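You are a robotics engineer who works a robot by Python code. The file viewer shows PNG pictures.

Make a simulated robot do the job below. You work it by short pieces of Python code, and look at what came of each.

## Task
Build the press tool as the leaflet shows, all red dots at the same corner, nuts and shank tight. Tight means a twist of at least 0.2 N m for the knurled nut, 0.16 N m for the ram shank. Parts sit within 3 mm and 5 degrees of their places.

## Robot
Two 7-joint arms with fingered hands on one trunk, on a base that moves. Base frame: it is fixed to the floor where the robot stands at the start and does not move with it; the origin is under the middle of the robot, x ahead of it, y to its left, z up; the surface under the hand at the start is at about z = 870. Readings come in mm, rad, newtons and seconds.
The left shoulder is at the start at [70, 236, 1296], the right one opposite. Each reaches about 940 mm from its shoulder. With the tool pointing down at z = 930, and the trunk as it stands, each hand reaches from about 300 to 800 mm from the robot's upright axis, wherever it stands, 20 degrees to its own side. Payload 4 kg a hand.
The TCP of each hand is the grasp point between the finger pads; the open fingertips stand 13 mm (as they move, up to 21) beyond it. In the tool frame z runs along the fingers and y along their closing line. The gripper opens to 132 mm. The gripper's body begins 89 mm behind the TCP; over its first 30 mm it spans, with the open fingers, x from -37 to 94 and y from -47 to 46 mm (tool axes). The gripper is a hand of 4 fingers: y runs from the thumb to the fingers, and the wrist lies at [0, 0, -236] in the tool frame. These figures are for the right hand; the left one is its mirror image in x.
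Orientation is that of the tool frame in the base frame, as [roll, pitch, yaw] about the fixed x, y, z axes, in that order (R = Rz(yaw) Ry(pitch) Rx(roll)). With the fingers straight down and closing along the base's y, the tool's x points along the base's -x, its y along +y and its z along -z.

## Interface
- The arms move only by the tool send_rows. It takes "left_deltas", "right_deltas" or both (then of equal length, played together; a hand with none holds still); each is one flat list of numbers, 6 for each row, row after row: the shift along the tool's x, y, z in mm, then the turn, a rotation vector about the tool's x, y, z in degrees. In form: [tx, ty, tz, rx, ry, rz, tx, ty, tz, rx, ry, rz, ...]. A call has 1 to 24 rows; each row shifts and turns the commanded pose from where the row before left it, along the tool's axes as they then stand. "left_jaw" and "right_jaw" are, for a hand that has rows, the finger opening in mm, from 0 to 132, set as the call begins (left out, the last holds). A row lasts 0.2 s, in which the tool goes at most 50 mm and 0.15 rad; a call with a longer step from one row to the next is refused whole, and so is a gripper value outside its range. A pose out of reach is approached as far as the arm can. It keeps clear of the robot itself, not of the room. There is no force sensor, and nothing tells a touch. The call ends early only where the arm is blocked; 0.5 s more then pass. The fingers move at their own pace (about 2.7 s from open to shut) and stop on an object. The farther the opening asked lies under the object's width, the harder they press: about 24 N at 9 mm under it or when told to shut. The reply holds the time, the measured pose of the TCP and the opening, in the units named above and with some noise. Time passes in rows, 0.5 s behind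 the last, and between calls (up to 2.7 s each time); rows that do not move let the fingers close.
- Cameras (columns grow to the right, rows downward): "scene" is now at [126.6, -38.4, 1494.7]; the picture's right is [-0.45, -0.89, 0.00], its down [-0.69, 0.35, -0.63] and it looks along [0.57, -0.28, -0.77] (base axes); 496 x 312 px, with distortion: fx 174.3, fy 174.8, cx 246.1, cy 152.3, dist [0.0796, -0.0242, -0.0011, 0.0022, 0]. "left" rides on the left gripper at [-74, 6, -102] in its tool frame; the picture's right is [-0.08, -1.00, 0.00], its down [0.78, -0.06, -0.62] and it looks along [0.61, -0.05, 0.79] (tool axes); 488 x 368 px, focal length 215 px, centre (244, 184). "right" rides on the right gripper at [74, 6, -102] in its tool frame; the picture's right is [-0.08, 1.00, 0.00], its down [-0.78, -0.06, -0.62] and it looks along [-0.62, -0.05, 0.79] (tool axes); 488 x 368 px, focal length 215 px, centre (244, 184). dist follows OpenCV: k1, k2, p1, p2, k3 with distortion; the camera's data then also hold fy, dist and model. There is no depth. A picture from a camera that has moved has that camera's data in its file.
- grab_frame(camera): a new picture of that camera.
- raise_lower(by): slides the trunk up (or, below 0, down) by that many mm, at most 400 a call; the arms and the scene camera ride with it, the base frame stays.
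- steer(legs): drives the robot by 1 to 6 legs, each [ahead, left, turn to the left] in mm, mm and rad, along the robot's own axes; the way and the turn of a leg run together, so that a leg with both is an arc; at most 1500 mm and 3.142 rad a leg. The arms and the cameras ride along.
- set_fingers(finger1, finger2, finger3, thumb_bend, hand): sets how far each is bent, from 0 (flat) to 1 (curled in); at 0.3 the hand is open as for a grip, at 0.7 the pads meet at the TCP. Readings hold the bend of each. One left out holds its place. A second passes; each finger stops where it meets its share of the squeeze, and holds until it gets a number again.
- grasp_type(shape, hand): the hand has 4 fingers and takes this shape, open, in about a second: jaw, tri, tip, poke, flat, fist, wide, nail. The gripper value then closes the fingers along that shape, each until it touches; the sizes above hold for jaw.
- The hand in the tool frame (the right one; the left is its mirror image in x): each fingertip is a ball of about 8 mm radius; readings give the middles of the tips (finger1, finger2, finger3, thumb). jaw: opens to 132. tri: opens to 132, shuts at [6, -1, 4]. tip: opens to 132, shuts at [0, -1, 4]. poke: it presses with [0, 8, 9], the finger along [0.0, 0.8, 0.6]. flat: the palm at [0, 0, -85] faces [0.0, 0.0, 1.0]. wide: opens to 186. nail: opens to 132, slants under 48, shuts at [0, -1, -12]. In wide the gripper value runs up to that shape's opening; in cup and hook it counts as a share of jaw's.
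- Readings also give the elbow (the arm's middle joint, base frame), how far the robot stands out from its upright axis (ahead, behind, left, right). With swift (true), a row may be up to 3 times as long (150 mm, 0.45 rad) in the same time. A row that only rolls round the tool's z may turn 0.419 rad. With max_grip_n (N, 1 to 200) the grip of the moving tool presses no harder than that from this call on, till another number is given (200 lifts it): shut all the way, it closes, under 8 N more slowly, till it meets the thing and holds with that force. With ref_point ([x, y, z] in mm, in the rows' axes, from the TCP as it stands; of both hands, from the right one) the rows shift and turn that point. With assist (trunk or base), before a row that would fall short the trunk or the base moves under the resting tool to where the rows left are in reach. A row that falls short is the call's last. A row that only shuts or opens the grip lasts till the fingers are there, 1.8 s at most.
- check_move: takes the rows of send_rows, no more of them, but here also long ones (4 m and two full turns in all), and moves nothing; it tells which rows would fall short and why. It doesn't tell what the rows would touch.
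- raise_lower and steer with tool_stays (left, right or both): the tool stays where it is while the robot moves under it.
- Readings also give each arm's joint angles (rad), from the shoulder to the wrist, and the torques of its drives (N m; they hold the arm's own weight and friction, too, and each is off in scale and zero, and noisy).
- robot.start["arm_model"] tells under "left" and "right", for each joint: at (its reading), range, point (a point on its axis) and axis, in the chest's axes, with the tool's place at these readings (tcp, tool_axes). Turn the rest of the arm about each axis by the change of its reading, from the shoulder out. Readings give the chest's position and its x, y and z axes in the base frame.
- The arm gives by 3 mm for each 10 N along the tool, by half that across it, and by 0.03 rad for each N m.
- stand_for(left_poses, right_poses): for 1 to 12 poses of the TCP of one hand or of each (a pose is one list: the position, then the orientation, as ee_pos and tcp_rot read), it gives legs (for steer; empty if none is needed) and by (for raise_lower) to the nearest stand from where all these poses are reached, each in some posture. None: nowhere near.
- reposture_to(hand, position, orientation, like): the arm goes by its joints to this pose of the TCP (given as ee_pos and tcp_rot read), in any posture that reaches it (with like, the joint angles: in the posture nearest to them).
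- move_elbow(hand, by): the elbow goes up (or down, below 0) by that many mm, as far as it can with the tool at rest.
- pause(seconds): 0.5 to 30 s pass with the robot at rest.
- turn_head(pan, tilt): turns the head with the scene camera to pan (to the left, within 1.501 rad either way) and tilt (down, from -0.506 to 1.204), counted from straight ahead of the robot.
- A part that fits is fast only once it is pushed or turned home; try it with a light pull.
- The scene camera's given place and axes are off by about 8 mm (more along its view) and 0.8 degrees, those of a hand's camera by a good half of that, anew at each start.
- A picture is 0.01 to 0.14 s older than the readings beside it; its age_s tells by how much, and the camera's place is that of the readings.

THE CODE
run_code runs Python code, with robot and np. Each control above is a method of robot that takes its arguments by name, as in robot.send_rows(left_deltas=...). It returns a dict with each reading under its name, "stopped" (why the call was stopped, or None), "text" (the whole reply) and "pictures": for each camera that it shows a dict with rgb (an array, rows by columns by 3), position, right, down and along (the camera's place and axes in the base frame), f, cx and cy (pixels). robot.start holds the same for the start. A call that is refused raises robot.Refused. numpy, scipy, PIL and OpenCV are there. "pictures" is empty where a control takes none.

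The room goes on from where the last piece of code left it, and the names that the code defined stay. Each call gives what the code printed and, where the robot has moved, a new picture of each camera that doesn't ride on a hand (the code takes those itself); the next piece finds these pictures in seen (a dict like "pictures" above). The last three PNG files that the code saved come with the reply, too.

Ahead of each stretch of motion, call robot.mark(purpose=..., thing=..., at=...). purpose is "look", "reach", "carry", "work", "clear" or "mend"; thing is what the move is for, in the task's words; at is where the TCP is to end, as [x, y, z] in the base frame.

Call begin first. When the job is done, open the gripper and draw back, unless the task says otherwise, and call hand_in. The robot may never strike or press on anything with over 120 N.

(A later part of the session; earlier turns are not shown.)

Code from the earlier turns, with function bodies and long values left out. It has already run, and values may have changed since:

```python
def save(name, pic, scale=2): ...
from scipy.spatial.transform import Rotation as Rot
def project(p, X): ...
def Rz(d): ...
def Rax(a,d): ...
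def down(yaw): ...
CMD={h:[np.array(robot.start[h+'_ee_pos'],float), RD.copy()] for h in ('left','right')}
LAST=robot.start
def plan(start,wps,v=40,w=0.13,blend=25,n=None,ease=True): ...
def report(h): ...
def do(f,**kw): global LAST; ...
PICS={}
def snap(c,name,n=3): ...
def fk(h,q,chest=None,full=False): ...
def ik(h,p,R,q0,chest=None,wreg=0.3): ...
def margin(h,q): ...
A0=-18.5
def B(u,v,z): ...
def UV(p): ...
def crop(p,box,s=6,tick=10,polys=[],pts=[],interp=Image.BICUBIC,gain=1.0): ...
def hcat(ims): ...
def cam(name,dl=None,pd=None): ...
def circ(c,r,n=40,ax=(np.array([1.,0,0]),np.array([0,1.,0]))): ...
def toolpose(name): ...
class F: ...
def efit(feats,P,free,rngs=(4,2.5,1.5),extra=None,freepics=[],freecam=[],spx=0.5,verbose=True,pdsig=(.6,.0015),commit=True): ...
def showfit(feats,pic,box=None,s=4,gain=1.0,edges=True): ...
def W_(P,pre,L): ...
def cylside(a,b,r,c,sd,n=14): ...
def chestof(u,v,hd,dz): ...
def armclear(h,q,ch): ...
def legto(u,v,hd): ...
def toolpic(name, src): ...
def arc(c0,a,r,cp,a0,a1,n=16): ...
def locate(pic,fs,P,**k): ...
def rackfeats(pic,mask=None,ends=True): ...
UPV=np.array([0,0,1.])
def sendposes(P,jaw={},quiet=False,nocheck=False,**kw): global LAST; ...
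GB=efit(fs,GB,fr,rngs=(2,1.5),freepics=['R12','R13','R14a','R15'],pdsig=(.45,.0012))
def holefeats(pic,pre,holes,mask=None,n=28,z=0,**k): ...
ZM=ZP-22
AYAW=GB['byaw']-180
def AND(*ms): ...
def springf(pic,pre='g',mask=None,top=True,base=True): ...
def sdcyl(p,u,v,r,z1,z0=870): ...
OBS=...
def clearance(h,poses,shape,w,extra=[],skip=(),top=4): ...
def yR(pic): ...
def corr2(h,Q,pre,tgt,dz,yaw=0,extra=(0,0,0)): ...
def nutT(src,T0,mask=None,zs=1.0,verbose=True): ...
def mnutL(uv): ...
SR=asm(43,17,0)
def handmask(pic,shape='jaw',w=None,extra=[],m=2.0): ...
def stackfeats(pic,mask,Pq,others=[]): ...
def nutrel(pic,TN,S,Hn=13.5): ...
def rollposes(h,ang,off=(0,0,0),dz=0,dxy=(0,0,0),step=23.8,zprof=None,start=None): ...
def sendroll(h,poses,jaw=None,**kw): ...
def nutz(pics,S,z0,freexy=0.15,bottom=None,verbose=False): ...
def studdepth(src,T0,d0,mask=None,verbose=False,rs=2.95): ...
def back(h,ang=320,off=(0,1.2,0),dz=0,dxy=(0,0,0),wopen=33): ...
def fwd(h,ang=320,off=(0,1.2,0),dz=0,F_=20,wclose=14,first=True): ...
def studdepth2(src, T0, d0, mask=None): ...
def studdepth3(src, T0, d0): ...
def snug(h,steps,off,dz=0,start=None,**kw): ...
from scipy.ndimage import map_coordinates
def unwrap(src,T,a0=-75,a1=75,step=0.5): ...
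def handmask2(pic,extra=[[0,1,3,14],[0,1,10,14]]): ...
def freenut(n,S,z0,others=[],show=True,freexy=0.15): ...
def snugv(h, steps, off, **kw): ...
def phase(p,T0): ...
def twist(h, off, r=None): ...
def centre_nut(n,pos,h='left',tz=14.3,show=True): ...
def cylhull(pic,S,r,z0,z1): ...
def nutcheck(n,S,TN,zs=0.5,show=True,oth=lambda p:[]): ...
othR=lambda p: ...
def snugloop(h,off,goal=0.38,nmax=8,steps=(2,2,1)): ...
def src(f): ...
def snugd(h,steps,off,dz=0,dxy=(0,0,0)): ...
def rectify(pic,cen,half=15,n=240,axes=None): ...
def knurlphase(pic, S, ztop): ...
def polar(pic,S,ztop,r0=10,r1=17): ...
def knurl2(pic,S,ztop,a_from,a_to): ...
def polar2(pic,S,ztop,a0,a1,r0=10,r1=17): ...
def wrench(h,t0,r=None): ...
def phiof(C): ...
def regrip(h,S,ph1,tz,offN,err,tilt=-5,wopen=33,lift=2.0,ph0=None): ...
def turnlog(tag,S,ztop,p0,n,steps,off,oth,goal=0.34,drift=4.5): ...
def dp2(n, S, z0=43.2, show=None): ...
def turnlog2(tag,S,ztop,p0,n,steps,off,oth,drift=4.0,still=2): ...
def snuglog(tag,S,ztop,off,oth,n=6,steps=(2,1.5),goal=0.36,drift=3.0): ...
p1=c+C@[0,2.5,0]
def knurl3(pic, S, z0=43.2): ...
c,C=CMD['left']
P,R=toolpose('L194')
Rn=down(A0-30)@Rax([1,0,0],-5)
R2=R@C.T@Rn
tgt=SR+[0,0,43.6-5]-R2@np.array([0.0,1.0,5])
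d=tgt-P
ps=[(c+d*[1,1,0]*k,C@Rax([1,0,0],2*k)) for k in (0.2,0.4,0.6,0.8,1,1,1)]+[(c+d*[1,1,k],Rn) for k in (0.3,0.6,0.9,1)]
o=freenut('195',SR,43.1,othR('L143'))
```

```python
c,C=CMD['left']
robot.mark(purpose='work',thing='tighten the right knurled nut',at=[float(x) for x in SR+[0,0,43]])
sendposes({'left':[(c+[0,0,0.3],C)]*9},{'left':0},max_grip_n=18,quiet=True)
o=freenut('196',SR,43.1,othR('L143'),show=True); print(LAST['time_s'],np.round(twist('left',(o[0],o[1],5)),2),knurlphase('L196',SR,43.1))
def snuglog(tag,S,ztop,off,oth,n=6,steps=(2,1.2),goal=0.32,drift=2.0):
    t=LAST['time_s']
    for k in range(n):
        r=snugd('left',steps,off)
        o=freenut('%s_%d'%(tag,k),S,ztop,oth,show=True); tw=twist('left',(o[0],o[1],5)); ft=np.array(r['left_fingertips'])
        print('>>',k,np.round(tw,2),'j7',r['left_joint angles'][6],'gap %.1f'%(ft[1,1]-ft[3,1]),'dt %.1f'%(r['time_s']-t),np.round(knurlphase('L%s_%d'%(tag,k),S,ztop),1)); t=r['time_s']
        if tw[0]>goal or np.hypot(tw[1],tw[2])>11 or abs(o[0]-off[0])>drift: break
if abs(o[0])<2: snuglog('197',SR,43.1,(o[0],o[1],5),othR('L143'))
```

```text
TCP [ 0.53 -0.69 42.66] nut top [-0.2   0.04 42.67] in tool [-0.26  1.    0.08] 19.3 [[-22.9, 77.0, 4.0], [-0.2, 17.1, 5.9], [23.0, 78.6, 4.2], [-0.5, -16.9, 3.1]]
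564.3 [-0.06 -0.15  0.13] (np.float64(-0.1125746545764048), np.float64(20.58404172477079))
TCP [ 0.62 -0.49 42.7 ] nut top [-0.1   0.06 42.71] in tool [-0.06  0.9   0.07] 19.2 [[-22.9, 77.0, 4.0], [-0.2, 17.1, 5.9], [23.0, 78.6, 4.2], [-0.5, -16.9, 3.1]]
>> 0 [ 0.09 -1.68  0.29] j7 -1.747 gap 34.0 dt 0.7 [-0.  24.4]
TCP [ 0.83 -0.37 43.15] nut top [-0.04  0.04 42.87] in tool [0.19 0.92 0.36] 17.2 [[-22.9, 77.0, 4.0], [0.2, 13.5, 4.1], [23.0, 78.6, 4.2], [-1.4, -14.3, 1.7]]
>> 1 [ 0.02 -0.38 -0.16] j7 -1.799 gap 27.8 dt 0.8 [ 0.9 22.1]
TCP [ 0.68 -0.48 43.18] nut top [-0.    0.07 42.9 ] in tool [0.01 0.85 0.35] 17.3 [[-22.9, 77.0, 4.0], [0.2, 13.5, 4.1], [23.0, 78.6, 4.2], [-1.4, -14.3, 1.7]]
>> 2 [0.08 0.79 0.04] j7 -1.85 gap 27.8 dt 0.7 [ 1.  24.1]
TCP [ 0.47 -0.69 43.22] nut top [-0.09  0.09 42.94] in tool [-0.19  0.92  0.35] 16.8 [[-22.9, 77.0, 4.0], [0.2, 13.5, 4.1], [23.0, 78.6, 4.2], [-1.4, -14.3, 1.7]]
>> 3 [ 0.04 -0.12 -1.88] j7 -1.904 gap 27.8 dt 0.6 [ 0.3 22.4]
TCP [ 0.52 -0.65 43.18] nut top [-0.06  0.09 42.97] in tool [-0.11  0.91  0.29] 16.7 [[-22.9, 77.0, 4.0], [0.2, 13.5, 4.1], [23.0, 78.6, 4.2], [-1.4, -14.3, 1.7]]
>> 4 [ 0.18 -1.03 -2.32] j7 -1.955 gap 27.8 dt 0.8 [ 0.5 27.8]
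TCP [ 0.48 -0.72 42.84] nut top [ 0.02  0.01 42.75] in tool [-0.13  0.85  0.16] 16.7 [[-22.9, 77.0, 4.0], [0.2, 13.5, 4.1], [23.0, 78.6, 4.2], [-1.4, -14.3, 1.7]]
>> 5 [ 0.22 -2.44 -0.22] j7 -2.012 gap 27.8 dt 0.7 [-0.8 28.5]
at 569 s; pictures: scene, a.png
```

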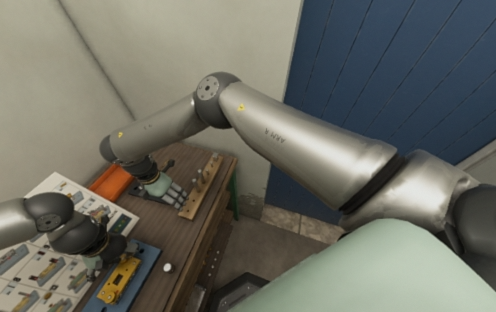

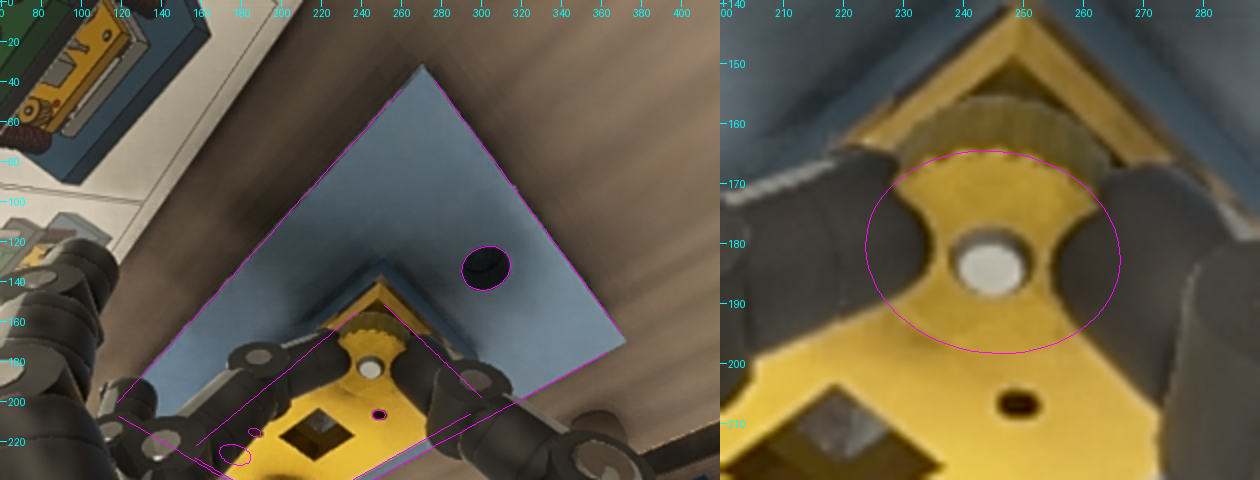

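```python
snuglog('198',SR,43.1,(-0.1,0.9,5),othR('L143'),n=6,goal=0.34)
```

```text
TCP [ 0.6  -0.22 43.16] nut top [-0.06  0.06 42.81] in tool [0.35 0.6  0.4 ] 16.4 [[-22.9, 77.0, 4.0], [0.2, 13.5, 4.1], [23.0, 78.6, 4.2], [-1.4, -14.3, 1.7]]
>> 0 [ 0.24 -1.18  1.32] j7 -2.056 gap 27.8 dt 0.6 [-0.1 41.5]
TCP [ 0.41 -0.37 43.29] nut top [-0.1   0.16 42.92] in tool [0.11 0.69 0.43] 16.2 [[-22.9, 77.0, 4.0], [0.2, 13.5, 4.1], [23.0, 78.6, 4.2], [-1.4, -14.3, 1.7]]
>> 1 [ 0.11 -1.53 -0.19] j7 -2.121 gap 27.8 dt 0.7 [-6.3 31.1]
TCP [ 0.43 -0.32 43.47] nut top [-0.02  0.1  42.91] in tool [0.16 0.55 0.6 ] 16.5 [[-22.9, 77.0, 4.0], [0.2, 13.5, 4.1], [23.0, 78.6, 4.2], [-1.4, -14.3, 1.7]]
>> 2 [ 0.22 -2.02 -0.52] j7 -2.175 gap 27.8 dt 0.7 [-6.2 36.9]
TCP [ 5.41  1.77 43.27] nut top [-0.06  0.15 42.78] in tool [5.59 1.06 0.6 ] 15.0 [[-22.9, 77.0, 4.0], [0.1, 13.6, 3.8], [23.0, 78.6, 4.2], [0.3, -12.0, 1.8]]
>> 3 [-0.09  5.33  1.7 ] j7 -2.234 gap 25.6 dt 0.9 [-4.9 33. ]
at 572 s; pictures: scene, a.png
```

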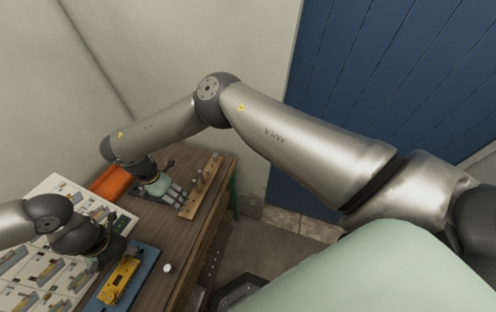

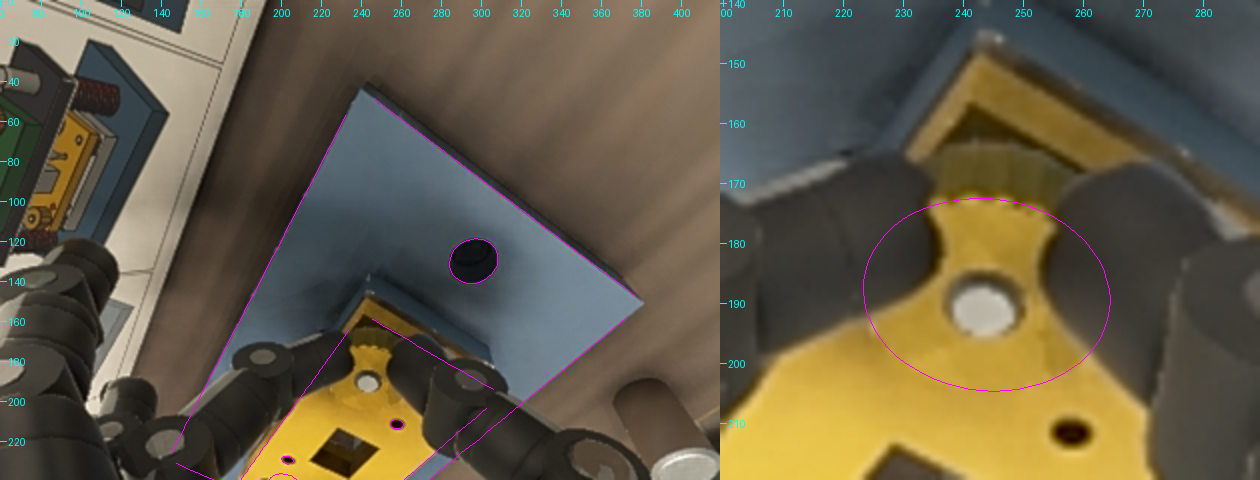

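```python
OBS['nutR']=lambda p:sdcyl(p,564,-31,12.8,948); OBS.pop('nut4',None)
for n in sorted(PICS):
    p=PICS[n]
    if n[0]=='L' and 'cmd' in p and UV(p['cmd'][0])[0]>660: print(n,UV(p['cmd'][0]).round(),round(phiof(p['cmd'][1])),p['read']['left_joint angles'],p['read']['time_s'])
ch=(np.array(LAST['chest position']),np.array(LAST['chest axes']).T); q0=np.array(LAST['left_joint angles'])
for ph in (-30,0,30,150,180,207):
    ps=plan(CMD['left'],[(B(560,0,1000),down(A0-58+(ph+58)*0.1)),(B(600,200,1000),down(A0-58+(ph+58)*0.4)),(B(665,385,1000),down(A0-58+(ph+58)*0.7)),(B(870,365,990),down(A0+ph)),(B(877,39,985),down(A0+ph)),(B(877,39,936),down(A0+ph))],v=45,w=0.3)
    q=q0.copy(); mc=1e9; mm=1e9; me=0
    for p,R in ps:
        q,er=ik('left',p,R,q,ch,2.0); mc=min(mc,armclear('left',q,ch)); mm=min(mm,margin('left',q).min()); me=max(me,er)
    print('phi',ph,'rows',len(ps),'armclr %.0f margin %.2f err %.1f'%(mc,mm,me),q.round(2))
    clearance('left',ps[4:],'tip',46,skip=('spring2',),top=3)
```

```text
L117 [915. 163. 919.] -160 [1.311, 0.958, -1.899, 0.658, -1.101, 0.316, 0.941] 328.2
L118 [914. 162. 895.] -160 [1.251, 0.908, -1.902, 0.583, -1.056, 0.353, 0.939] 329.9
L119 [914. 162. 922.] -160 [1.316, 0.97, -1.878, 0.682, -1.115, 0.293, 0.939] 332.7
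L12 [ 690.  410. 1080.] 140 [1.897, 1.269, -2.075, 1.796, -1.1, 0.045, 0.026] 44.8
L4 [ 690.  410. 1080.] 140 [1.887, 0.305, -2.004, 0.963, -1.196, 0.524, -0.278] 17.3
L66 [900. 190. 965.] -155 [1.408, 1.147, -1.836, 0.92, -1.196, 0.188, 1.042] 170.0
L67 [899. 105. 895.] -151 [1.253, 0.864, -1.812, 0.651, -1.101, 0.243, 1.169] 172.4
L68 [899. 105. 876.] -149 [1.227, 0.815, -1.871, 0.572, -1.042, 0.319, 1.21] 175.5
L69 [899. 105. 899.] -149 [1.276, 0.871, -1.848, 0.672, -1.096, 0.258, 1.22] 176.6
L70a [798. 417. 999.] -172 [1.499, 1.768, -1.852, 1.306, -1.236, 0.106, 0.476] 179.7
L76 [791. 310. 919.] -173 [1.422, 1.569, -2.051, 1.415, -0.93, 0.115, 0.792] 199.2
L77 [791. 309. 896.] -173 [1.365, 1.524, -2.082, 1.379, -0.843, 0.14, 0.819] 202.2
L78 [791. 309. 921.] -173 [1.407, 1.573, -2.026, 1.422, -0.937, 0.11, 0.792] 204.1
L79 [792. 311. 900.] -175 [1.36, 1.525, -2.054, 1.389, -0.878, 0.105, 0.789] 207.1
L80 [791. 306. 896.] -170 [1.346, 1.51, -2.053, 1.388, -0.867, 0.106, 0.881] 208.0
L81 [792. 306. 880.] -170 [1.306, 1.487, -2.065, 1.354, -0.801, 0.143, 0.887] 211.2
L82 [792. 306. 904.] -170 [1.347, 1.527, -2.023, 1.398, -0.899, 0.099, 0.867] 212.4
L83 [796. 340. 966.] -170 [1.422, 1.663, -1.888, 1.429, -1.108, 0.079, 0.744] 213.9
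L90 [805. 377. 919.] -173 [1.45, 1.595, -2.131, 1.269, -0.909, 0.194, 0.648] 229.0
L91 [804. 375. 897.] -173 [1.389, 1.545, -2.173, 1.236, -0.81, 0.232, 0.696] 230.0
L92 [804. 375. 924.] -173 [1.44, 1.604, -2.1, 1.279, -0.929, 0.185, 0.642] 232.9
phi -30 rows 25 armclr 0 margin 0.00 err 44.4 [-1.15  2.5  -0.03  1.41 -0.19  0.39 -2.01]
   clr leaf 14 at row 2 part [-23, 103, -12]
   clr backwall 23 at row 19 part [-78, 6, -108]
   clr wedge 27 at row 0 part [-23, 103, -12]
phi 0 rows 25 armclr 31 margin 0.13 err 0.0 [ 1.44  0.84 -2.    0.87 -1.09  0.26 -2.24]
   clr backwall 16 at row 19 part [-78, 6, -108]
   clr leaf 27 at row 13 part [42, 0, -125]
   clr wedge 34 at row 0 part [-23, 103, -12]
phi 30 rows 25 armclr 31 margin 0.12 err 0.0 [ 1.44  0.84 -2.01  0.87 -1.09  0.26 -1.71]
   clr wedge -7 at row 20 part [23, 103, -12]
   clr backwall 29 at row 19 part [-78, 6, -108]
   clr leaf 30 at row 13 part [0, 0, -150]
phi 150 rows 25 armclr 31 margin 0.11 err 0.0 [ 1.46  0.83 -2.05  0.88 -1.07  0.28  0.41]
   clr wedge -7 at row 20 part [-23, 103, -12]
   clr leaf 9 at row 14 part [-78, 6, -108]
   clr spring1 44 at row 8 part [0, -32, 4]
phi 180 rows 25 armclr 31 margin 0.11 err 0.0 [ 1.46  0.83 -2.06  0.89 -1.06  0.29  0.93]
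   clr leaf 2 at row 13 part [-78, 6, -108]
   clr wedge 2 at row 20 part [-78, 6, -108]
   clr spring1 41 at row 8 part [0, -32, 4]
phi 207 rows 26 armclr 31 margin 0.11 err 0.0 [ 1.47  0.83 -2.07  0.89 -1.06  0.29  1.41]
   clr leaf 7 at row 9 part [23, 103, -12]
   clr wedge 13 at row 21 part [-78, 6, -108]
   clr backwall 35 at row 20 part [23, 103, -12]
at 572 s; pictures: none, as the robot has not moved
```

```python
c,C=CMD['left']
errL=np.array([-1,2.5,4.0])
WL=[(c+[0,0,30],C),(B(560,10,1000),down(A0-35)),(B(600,200,1003),down(A0+0)),(B(665,385,1000),down(A0+15)),(B(870,372,992),down(A0+5)),(B(874,130,985),down(A0-8)),(B(877,42,968)-errL,down(A0-15))]
PL=[(c,C),(c+C@[2,0,0],C)]+plan((c+C@[2,0,0],C),WL,v=42,w=0.14,blend=40)
q=q0.copy(); mc=1e9; mm=1e9
for p,R in PL:
    q,er=ik('left',p,R,q,ch,2.0); mc=min(mc,armclear('left',q,ch)); mm=min(mm,margin('left',q).min())
print(len(PL),mc,mm,q.round(2)); clearance('left',[(p+errL,R) for p,R in PL[3:]],'tip',46,skip=('studR','nutR','stack','base'))
cr,Cr=CMD['right']; errR=np.array([-2,-3,0.])
WR=[(B(520,-255,1035),Cr),(B(466.5,-323.5,1035)-errR,Cr),(B(466.5,-323.5,1022)-errR,Cr)]
PR=plan(CMD['right'],WR,v=25,blend=15); print(len(PR))
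clearance('right',[(p+errR,R) for p,R in PR],'tip',132); clearance('right',[(p+errR,R) for p,R in PR],'tip',36)
```

```text
30 31.28482311838536 0.12659710309369276 [ 1.51  0.87 -2.02  0.92 -1.14  0.26 -2.49]
   clr spring2 16 at row 25 part [0, -32, 4]
   clr backwall 17 at row 26 part [-78, 6, -108]
   clr leaf 23 at row 20 part [42, 0, -125]
   clr wedge 38 at row 0 part [-23, 103, -12]
9
   clr pil1 39 at row 2 part [23, 82, 1]
   clr holder 42 at row 0 part [0, -75, 4]
   clr rack 57 at row 0 part [0, 74, 5]
   clr pil2 69 at row 5 part [23, 82, 1]
   clr pil1 16 at row 8 part [0, 26, 5]
   clr pil2 38 at row 8 part [0, -27, 4]
   clr holder 42 at row 0 part [0, -27, 4]
   clr rack 59 at row 0 part [0, 26, 5]
at 572 s; pictures: none, as the robot has not moved
```

```python
c,C=CMD['left']
robot.mark(purpose='clear',thing='right knurled nut',at=[float(x) for x in SR+[0,0,60]])
sendposes({'left':[(c+C@[-1,0,0],C),(c+C@[-2,0,0],C),(c+C@[-1,0,0],C),(c+[0,0,4],C),(c+[0,0,12],C)]},{'left':46},quiet=True,max_grip_n=200)
o=freenut('199',SR,43.1,othR('L143')); print(knurl3('L199',SR),knurlphase('L199',SR,43.1),knurl2('L199',SR,43.1,-60,-15))
do(robot.grasp_type,shape='tip',hand='right')
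PL=plan(CMD['left'],WL,v=42,w=0.14,blend=40)
PR=plan(CMD['right'],WR,v=16,blend=15)
robot.mark(purpose='reach',thing='red spring behind the leaflet',at=[float(x) for x in B(877,42,968)])
sendposes({'left':PL,'right':PR},{'right':36})
snap('left','L200'); snap('right','R200'); save('b.png',PICS['L200']); save('c.png',PICS['R200'])
```

```text
TCP [ 0.36 -0.09 54.77] nut top [-0.04  0.21 43.14] in tool [ 0.1  -0.47 11.63] 45.6 [[-23.3, 99.1, -8.7], [-0.2, 31.3, 4.9], [23.1, 99.9, -10.0], [0.3, -32.3, 2.5]]
(np.float64(-5.2), np.float64(0.21)) (np.float64(-3.657173706746359), np.float64(36.2186259586784)) (np.float64(-5.3), np.float64(24.9))
left t=581.1 pos [ 843.1 -241.6  970. ] err [-2.9 -0.7  6. ] roterr [0.22 0.4  0.01] w 46.0 q [ 1.41  0.88 -1.79  0.88 -1.24  0.14 -2.58] tau [18.69, 2.86, 6.57, -1.56, 0.1, -0.02, 0.07]
right t=581.1 pos [ 339.8 -455.7 1021.9] err [-1.9 -3.9 -0.1] roterr [0.12 0.18 0.1 ] w 35.9 q [ 1.76  0.09 -2.13  1.45 -1.05  0.24 -0.98] tau [18.44, 1.51, 9.82, -1.37, -0.05, -0.02, -0.05]
at 581 s; pictures: scene, a.png, b.png, c.png
```

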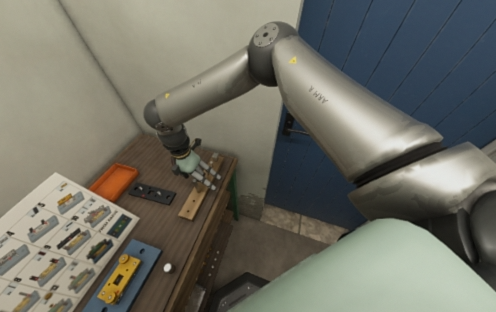

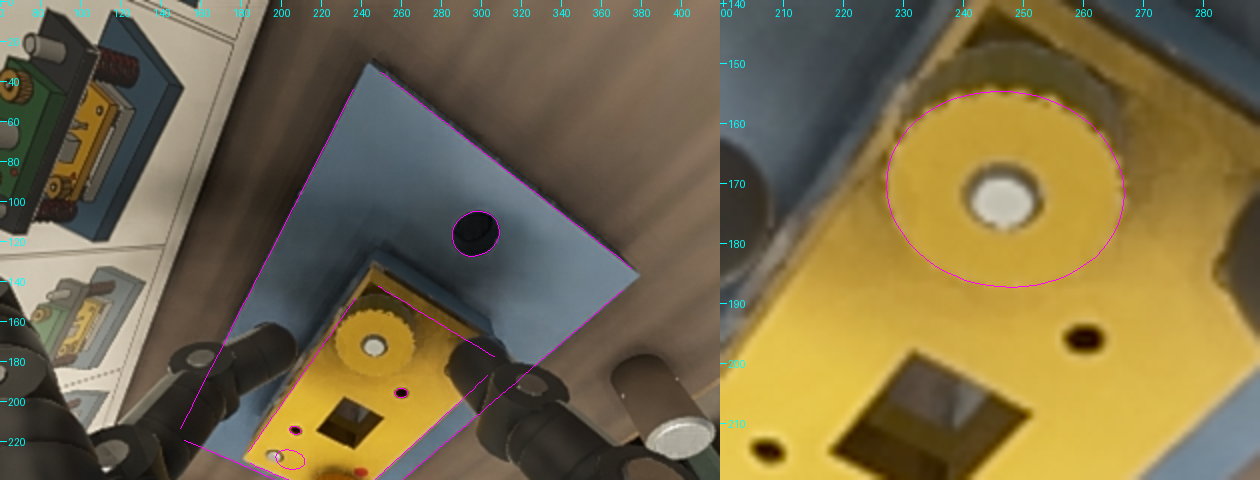

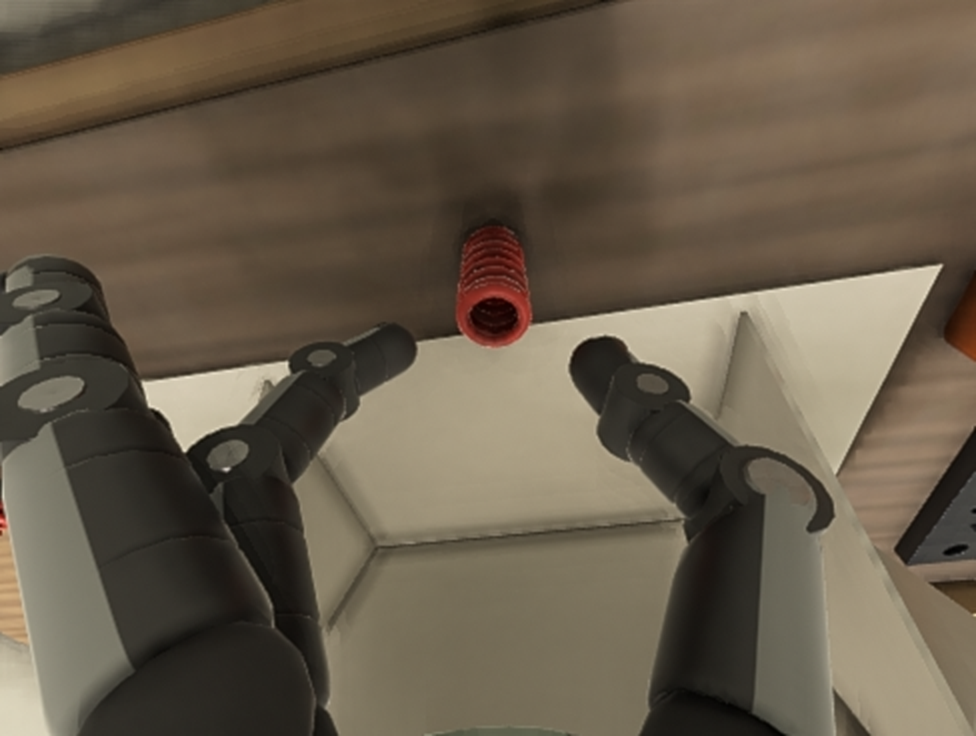

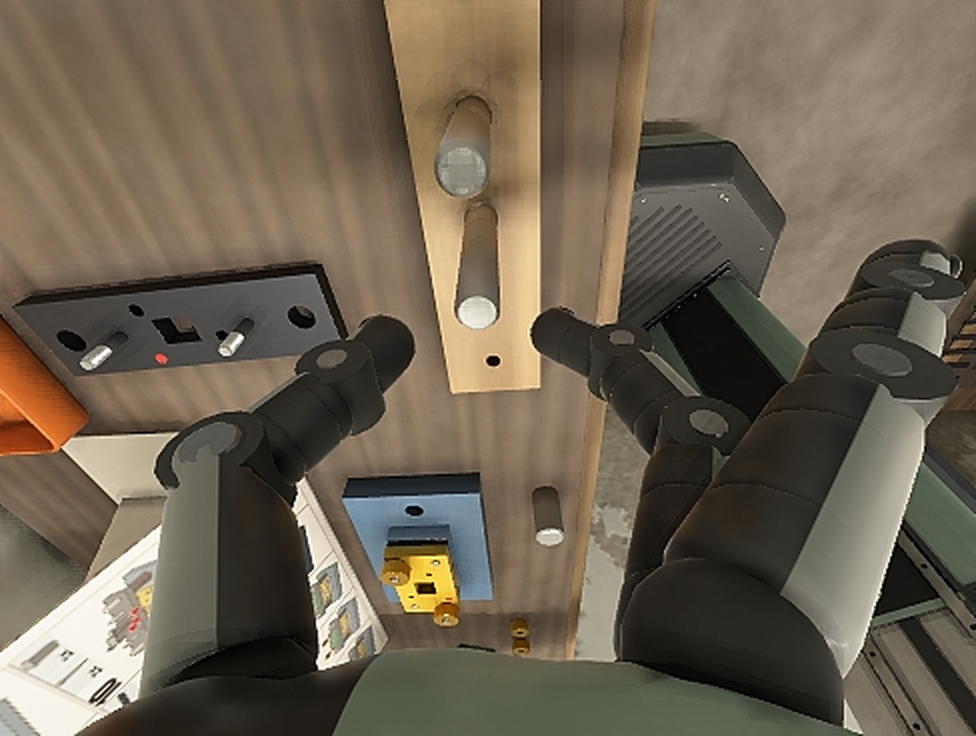

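```python
p0=B(877.3,39,ZM)
G={'gx':p0[0],'gy':p0[1],'gz':ZM,'gR':13.3,'gH':59,'gr':9.3}
def springf2(pic,mask=None,base=True):
    C=lambda P,z:np.array([P['gx'],P['gy'],P['gz']+z]); ch_=[1,-.6,-.4]
    fs=springf(pic,mask=mask,base=base)
    fs.append(F(pic,lambda P,c:arc(C(P,P['gH']-1.2),UPV,P['gr'],c,-180,180,40),mask,chan=[1,0,0.],minc=5,pol=-1))
    return fs
fs=springf2('L200'); G=efit(fs,G,{'gx':5,'gy':5,'gR':1,'gH':3,'gr':1},rngs=(6,4,2,1.5))
P,R=toolpose('L200'); print(UV([G['gx'],G['gy'],ZM+G['gH']]),R.T@(np.array([G['gx'],G['gy'],ZM+G['gH']])-P))
hcat([showfit(fs,'L200',box=(215,100,280,185),s=9),crop(PICS['L200'],(215,100,280,185),9,gain=1.3)]).save('a.png')
crop(PICS['R200'],(195,30,285,200),5).save('b.png')
```

```text
gx=843.13(0.19) gy=-240.73(0.13) gR=12.53(0.14) gH=59.41(0.43) gr=8.79(0.08)
  med|r| {'L200': 0.53}
[875.94  39.24 941.16] [ 0.76 -0.29 26.61]
at 581 s; pictures: a.png, b.png
```

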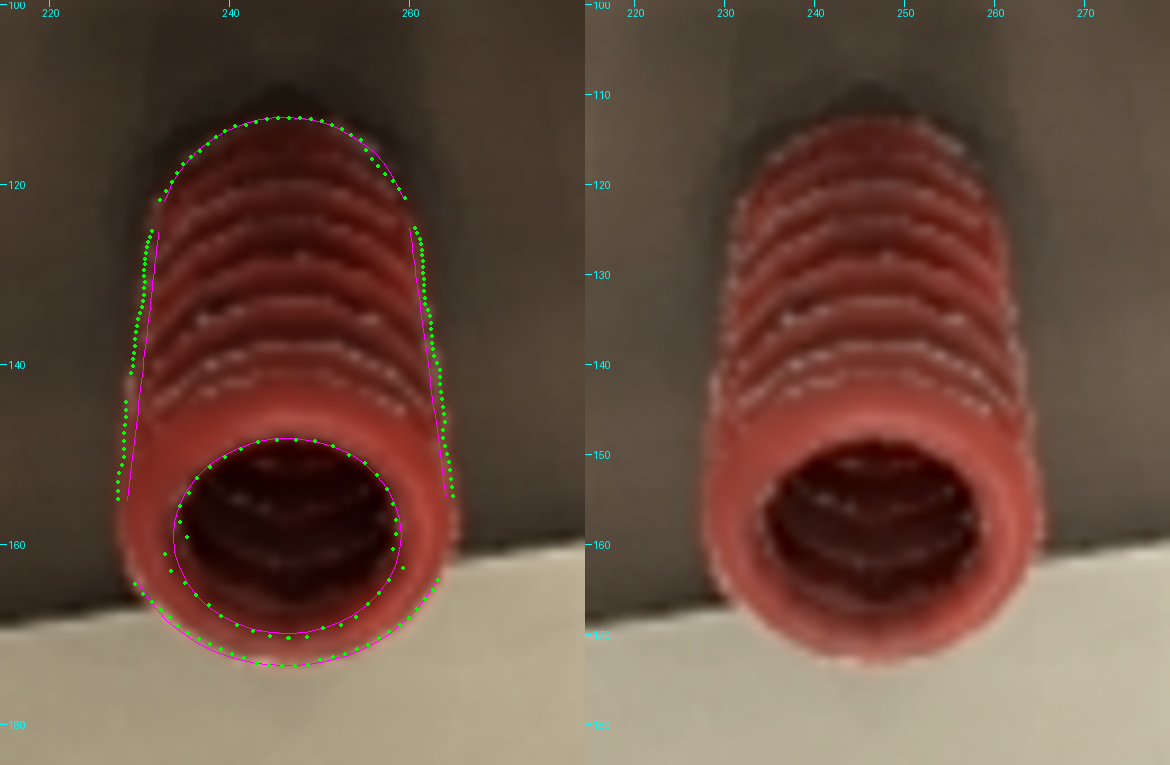

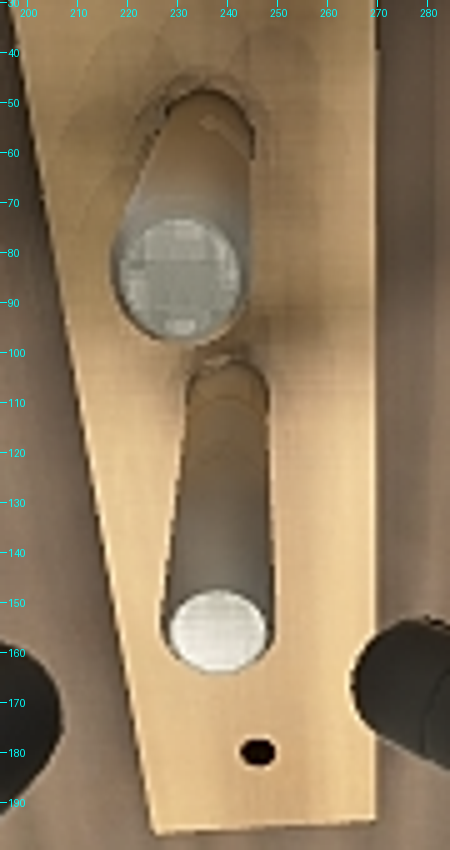

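```python
c,C=CMD['left']; P,R=toolpose('L200')
top=np.array([G['gx'],G['gy'],ZM+G['gH']])
C2=C@Rax([1,0,0],-2.3); R2=R@Rax([1,0,0],-2.3)
tgt=top-[0,0,8.5]-R2@np.array([0,-0.3,4.5]); d=tgt-P; print(d)
robot.mark(purpose='reach',thing='red spring behind the leaflet',at=[float(x) for x in tgt])
sendposes({'left':plan((c,C),[(c+d,C2)],v=9)},{'left':40})
snap('left','L201'); fs=springf2('L201',handmask('L201','tip')); G1=efit(fs,G,{'gx':5,'gy':5,'gR':0.3,'gH':0.5,'gr':.3},rngs=(4,2,1.5))
P,R=toolpose('L201'); print(R.T@(np.array([G1['gx'],G1['gy'],ZM+G1['gH']-8.5])-P))
showfit(fs,'L201',box=(195,110,300,220),s=7).save('a.png')
```

```text
[ -0.86   0.38 -30.59]
left t=582.4 pos [ 843.  -239.8  939.1] err [-2.1  0.8  5.7] roterr [-0.03  0.43 -0.34] w 38.5 q [ 1.36  0.83 -1.82  0.82 -1.2   0.13 -2.58] tau [19.19, 3.1, 5.97, -1.91, 0.15, 0.01, 0.03]
gx=844.49(0.13) gy=-241.96(0.10) gR=12.46(0.10) gH=59.23(0.24) gr=8.62(0.07)
  med|r| {'L201': 0.29}
[ 0.09 -0.63  4.63]
at 582 s; pictures: scene, a.png
```

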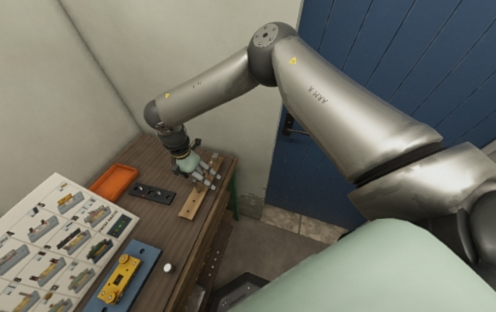

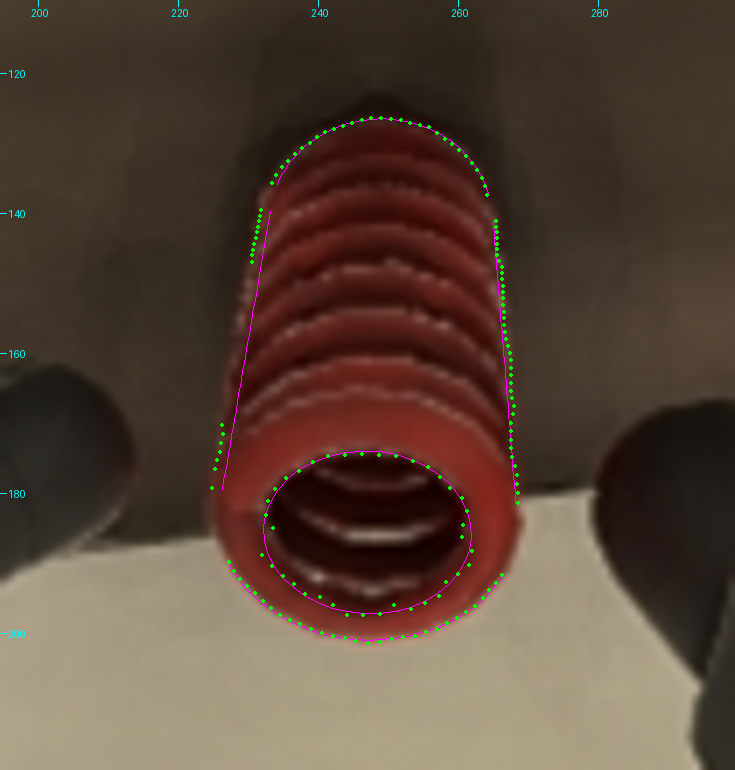

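```python
c,C=CMD['left']
robot.mark(purpose='carry',thing='red spring',at=[float(x) for x in c+errL+[0,0,25]])
sendposes({'left':[(c,C)]},{'left':0},max_grip_n=7)
print(LAST['left_fingertips'])
sendposes({'left':[(c,C),(c,C),(c+[0,0,3],C),(c+[0,0,10],C),(c+[0,0,20],C),(c+[0,0,27],C)]},{})
print(LAST['left_fingertips'])
snap('left','L202')
def sprT(src,T0,mask=None,verbose=True):
    # held spring in the tool frame: top centre (x,y,z), tilt a (about x), b (about y)
    t=toolpic('t'+src,src); top=lambda P:np.array([P['x'],P['y'],P['z']]); ax=lambda P:Rot.from_rotvec(np.radians([P['a'],P['b'],0])).apply([0,0,1.]); ch_=[1,-.6,-.4]
    fs=[F(t,lambda P,c,sd=sd:cylside(top(P)+ax(P)*3,top(P)+ax(P)*(P['H']-4),13.1,c,sd,40),mask,chan=ch_,minc=3,w=.5) for sd in (1,-1)]
    fs.append(F(t,lambda P,c:arc(top(P)+ax(P)*2,ax(P),12.5,c,120,240,30),mask,chan=ch_,minc=3))
    fs.append(F(t,lambda P,c:arc(top(P)+ax(P)*(P['H']-2),ax(P),12.5,c,-70,70,30),mask,chan=ch_,minc=3))
    fs.append(F(t,lambda P,c:arc(top(P)+ax(P)*1.2,ax(P),8.65,c,-180,180,40),mask,chan=[1,0,0.],minc=5,pol=1))
    T=efit(fs,T0,{'x':1.5,'y':2,'z':1.0,'a':4,'b':4},rngs=(4,2.5,1.5),verbose=verbose); return T,fs
TS={'x':0.1,'y':-0.8,'z':-3.9,'a':2.3,'b':0,'H':59.3}
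mtipL=lambda uv:~((uv[:,1]>163)&(uv[:,1]<205)&((uv[:,0]<229)|(uv[:,0]>264)))
TS,fs=sprT('L202',TS,mtipL)
showfit(fs,'tL202',box=(195,110,300,220),s=7).save('a.png')
```

```text
left t=583.9 pos [ 843.  -239.8  938.8] err [-2.1  0.8  5.4] roterr [ 0.05  0.45 -0.34] w 20.9 q [ 1.36  0.83 -1.82  0.82 -1.2   0.13 -2.58] tau [19.36, 3.14, 5.57, -0.98, 0.1, -0.08, 0.08]
[[-23.3, 96.4, -7.2], [0.1, 19.0, 4.8], [22.5, 95.6, -6.0], [0.2, -18.9, 2.6]]
left t=585.5 pos [ 842.4 -239.4  964.7] err [-2.7  1.2  4.3] roterr [ 0.07  0.37 -0.34] w 20.9 q [ 1.41  0.87 -1.81  0.88 -1.25  0.11 -2.57] tau [18.84, 2.6, 6.16, -2.26, -0.01, -0.03, 0.12]
[[-22.8, 79.5, 2.6], [0.1, 19.0, 4.8], [22.7, 84.2, 2.3], [-0.2, -19.1, 3.8]]
x=0.37(0.29) y=0.25(0.10) z=-4.20(0.34) a=2.46(0.18) b=-0.93(0.20)
  med|r| {'tL202': 0.22}
at 586 s; pictures: scene, a.png
```

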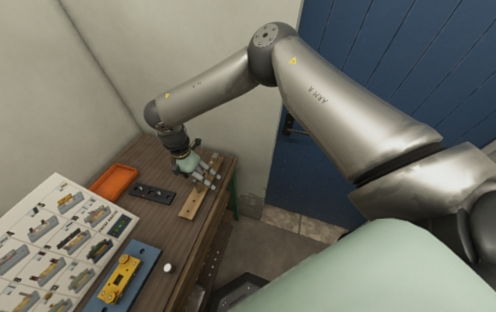

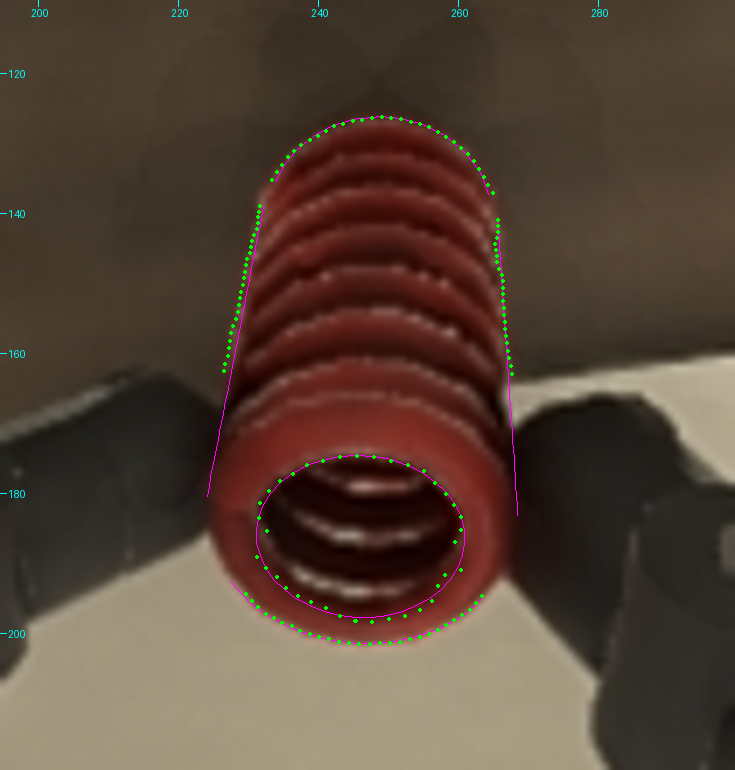

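```python
OBS.pop('spring2',None)
c,C=CMD['left']; T23=Rax([1,0,0],-2.3)
sprpts=[[0,0,z,13.2] for z in (5,20,35,44)]
WL=[(B(876,60,985),down(A0-13)@T23),(B(874,140,1000),down(A0-8)@T23),(B(870,372,1010),down(A0+5)@T23),(B(665,385,1012),down(A0+25)@T23),(B(548,290,1015),down(A0+90)@T23)]
PL=plan((c,C),WL,v=38,w=0.14,blend=40)
q=np.array(LAST['left_joint angles']); mc=1e9; mm=1e9
for p,R in PL:
    q,er=ik('left',p,R,q,ch,2.0); mc=min(mc,armclear('left',q,ch)); mm=min(mm,margin('left',q).min())
print(len(PL),mc,mm,q.round(2)); clearance('left',[(p+errL,R) for p,R in PL],'tip',22,extra=sprpts)
# the base turn with the tools at rest
qR=np.array(LAST['right_joint angles']); qL=q.copy(); dzc=LAST['chest position'][2]-1296.7
for s_ in np.linspace(0,1,6):
    ch2=chestof(96+(84-96)*s_,78+(109-78)*s_,-45.3+(45.3-11.5)*s_,dzc)
    qL,e1=ik('left',*PL[-1],qL,ch2,2.0); qR,e2=ik('right',*CMD['right'],qR,ch2,2.0)
    print(round(e1,1),round(e2,1),margin('left',qL).min().round(2),margin('right',qR).min().round(2),UV(fk('left',qL,ch2,True)[2][3]).round(),UV(fk('right',qR,ch2,True)[2][3]).round())
print(legto(84,109,-11.5))
```

```text
24 30.821945862215102 0.11784142825936383 [ 1.57  2.13 -1.92  2.39 -1.35 -0.22 -0.55]
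   clr leaf 15 at row 6 part [42, 0, -125]
   clr backwall 20 at row 0 part [-78, 6, -108]
   clr spring1 23 at row 12 part [0, 0, 44]
   clr wedge 49 at row 0 part [42, 0, -113]
0.0 0.0 0.13 0.42 [ 426.  525. 1402.] [ 218. -383. 1463.]
0.0 0.0 0.12 0.41 [ 450.  538. 1401.] [ 228. -401. 1468.]
0.0 0.0 0.14 0.38 [ 468.  545. 1403.] [ 237. -416. 1472.]
0.0 0.0 0.15 0.34 [ 477.  547. 1406.] [ 245. -429. 1474.]
0.0 0.0 0.15 0.29 [ 477.  547. 1408.] [ 250. -438. 1474.]
0.0 0.0 0.16 0.23 [ 470.  545. 1408.] [ 252. -445. 1470.]
[-25.668628266729666, 21.59403272882589, 0.5894012244017012]
at 586 s; pictures: none, as the robot has not moved
```

```python
WL=[(B(876,60,980),down(A0-13)@T23),(B(875,140,988),down(A0-8)@T23),(B(873,300,996),down(A0+0)@T23),(B(868,372,1008),down(A0+5)@T23),(B(665,385,1012),down(A0+25)@T23),(B(548,290,1015),down(A0+90)@T23)]
PL=plan(CMD['left'],WL,v=38,w=0.14,blend=35); print(len(PL))
clearance('left',[(p+errL,R) for p,R in PL],'tip',22,extra=sprpts)
robot.mark(purpose='carry',thing='red spring',at=[float(x) for x in WL[-1][0]])
sendposes({'left':PL},{})
robot.mark(purpose='reach',thing='guide pillar',at=[float(x) for x in CMD['right'][0]])
r=do(robot.steer,legs=[legto(84,109,-11.5)],tool_stays='both')
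print(r['robot x, y, heading'],r['chest position']); report('left'); report('right')
snap('left','L203'); snap('right','R203'); save('a.png',PICS['L203']); save('b.png',PICS['R203'])
```

```text
24
   clr backwall 20 at row 0 part [-78, 6, -108]
   clr leaf 21 at row 6 part [42, 0, -125]
   clr spring1 23 at row 12 part [0, 0, 44]
   clr wedge 49 at row 0 part [42, 0, -113]
left t=590.6 pos [ 611.4  102.3 1020.9] err [-0.3  1.2  5.9] roterr [ 0.32  0.4  -0.48] w 20.8 q [ 1.29  2.09 -1.75  2.4  -1.2  -0.17 -0.54] tau [-2.72, 3.8, 6.27, 1.08, -0.06, 0.05, 0.09]
[113.6, 73.8, -0.521] [114.9, 72.6, 1414.5]
left t=595.9 pos [ 612.4  102.5 1021.5] err [0.7 1.4 6.5] roterr [-0.01  0.15 -0.13] w 20.8 q [ 1.4   1.   -1.62  2.06 -1.45 -0.13 -0.32] tau [14.02, 1.26, 7.96, 1.7, 0.07, 0.14, 0.05]
right t=595.9 pos [ 342.8 -454.4 1022.1] err [ 1.1 -2.6  0.1] roterr [-0.01  0.16  0.38] w 35.9 q [ 1.93  0.98 -2.33  1.94 -1.08  0.03 -0.89] tau [13.28, -5.36, 10.18, 0.08, -0.1, -0.04, 0.02]
at 596 s; pictures: scene, a.png, b.png
```

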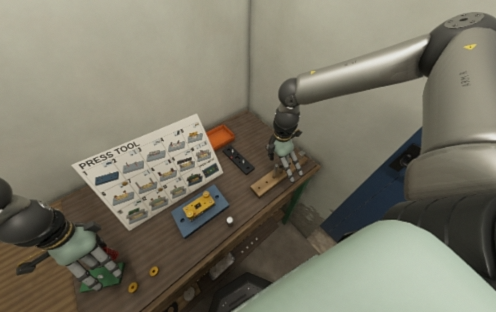

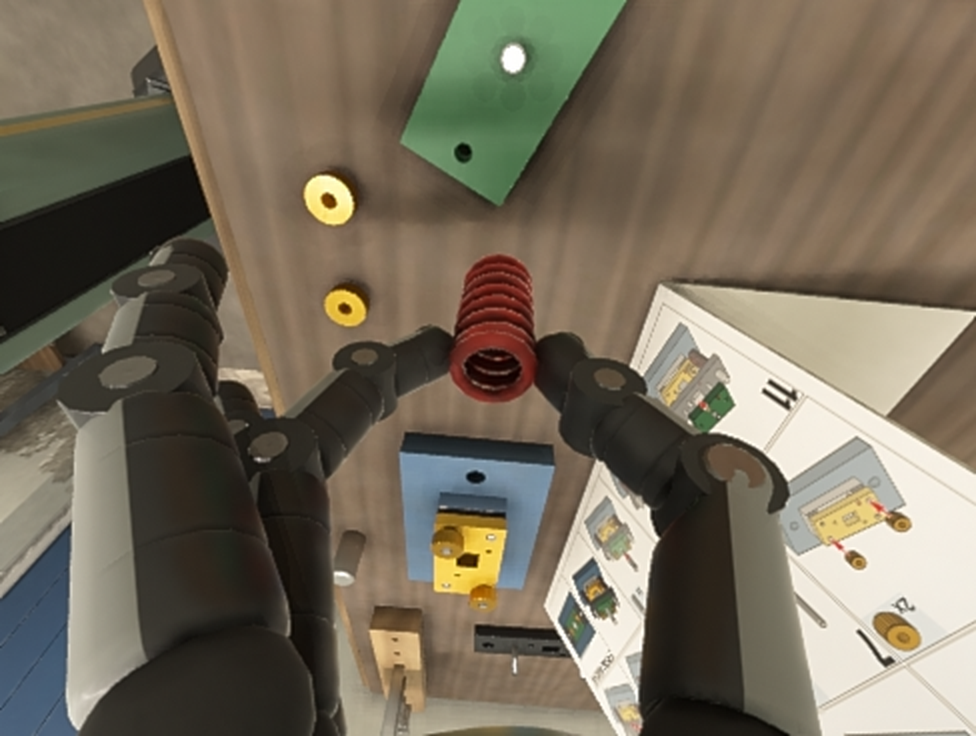

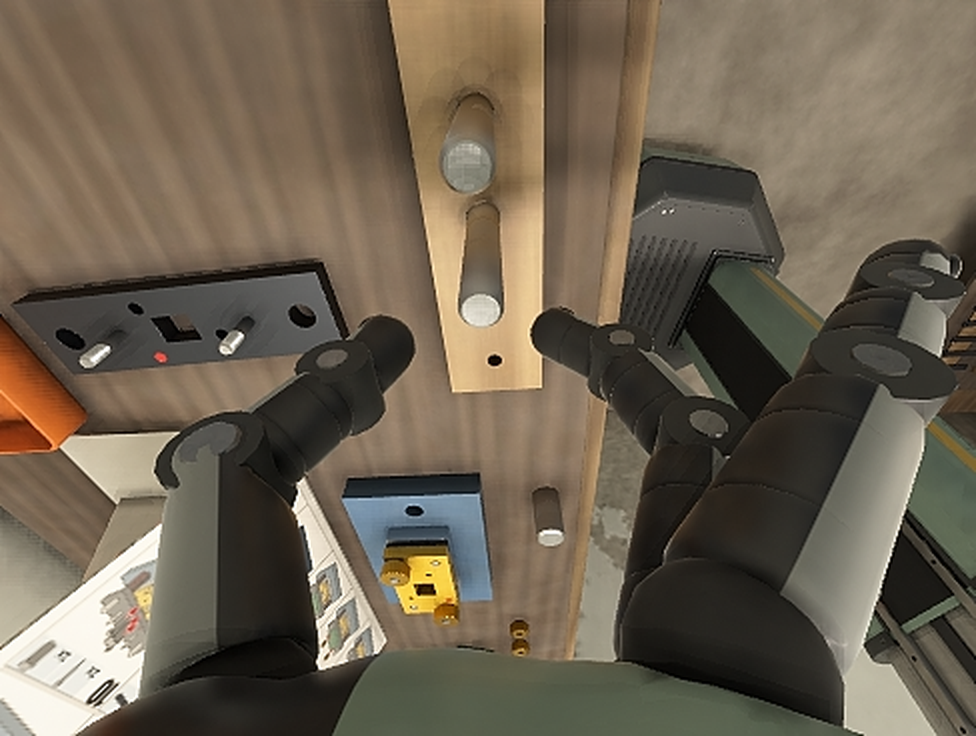

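```python
pic='R203'
def pilfeats(pic,pre,mask=None,rng=(6,80),top=True):
    # standing pillar: foot (x,y) at height z, tilt tx,ty, top height t
    def ax(P):
        a_=np.array([np.tan(np.radians(P[pre+'tx'])),np.tan(np.radians(P[pre+'ty'])),1.]); return a_/np.linalg.norm(a_)
    ft=lambda P:np.array([P[pre+'x'],P[pre+'y'],P[pre+'z']])
    fs=[F(pic,lambda P,c,sd=sd:cylside(ft(P)+ax(P)*rng[0],ft(P)+ax(P)*rng[1],P['pR'],c,sd,30),mask,minc=3,w=.6) for sd in (1,-1)]
    if top: fs.append(F(pic,lambda P,c:arc(ft(P)+ax(P)*P['pT'],ax(P),P['prt'],c,-180,180,40),mask,minc=5))
    return fs
PP={**GB,'pR':8.0,'pT':91,'prt':6.8}
for i,pre in ((2,'u'),(3,'w')):
    o=W_(GB,'k',(-45*i,0,0)); PP.update({pre+'x':o[0],pre+'y':o[1],pre+'z':o[2],pre+'tx':0,pre+'ty':0})
hm=handmask(pic,'tip')
fr=rackfeats(pic,AND(hm,lambda uv:uv[:,0]>150))+holefeats(pic,'k',[(0,0,'kr')],hm)
locate(pic,fr,GB,rngs=(5,3,1.5))
fs=pilfeats(pic,'u',hm)+pilfeats(pic,'w',hm)
PP=efit(fs,PP,{'ux':0.3,'uy':0.3,'utx':1,'uty':1,'wx':0.3,'wy':0.3,'wtx':1,'wty':1,'pT':3,'prt':1,'pR':0.3},rngs=(5,3,1.5))
showfit(fs+fr,pic,box=(195,30,285,200),s=6).save('a.png')
P,R=toolpose(pic)
for pre in 'uw':
    top=np.array([PP[pre+'x']+PP['pT']*np.radians(PP[pre+'tx']),PP[pre+'y']+PP['pT']*np.radians(PP[pre+'ty']),PP[pre+'z']+PP['pT']]); print(UV(top),R.T@(top-P))
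print(P-CMD['right'][0])
```

```text
R203 [-0.06  0.05 -0.16] [ 0.05 -0.01  0.12]
  med|r| {'R203': 0.15}
ux=340.30(0.20) uy=-454.84(0.28) utx=0.14(0.29) uty=0.41(0.59) wx=326.47(0.23) wy=-497.62(0.26) wtx=0.17(0.21) wty=0.66(0.28) pT=90.46(1.70) prt=6.40(0.11) pR=8.01(0.10)
  med|r| {'R203': 0.2}
[ 467.03 -322.67 1000.25] [ 0.45  2.21 20.44]
[ 467.41 -367.24 1000.25] [45.02  2.24 20.47]
[ 1.08 -2.65 -1.32]
at 596 s; pictures: a.png
```

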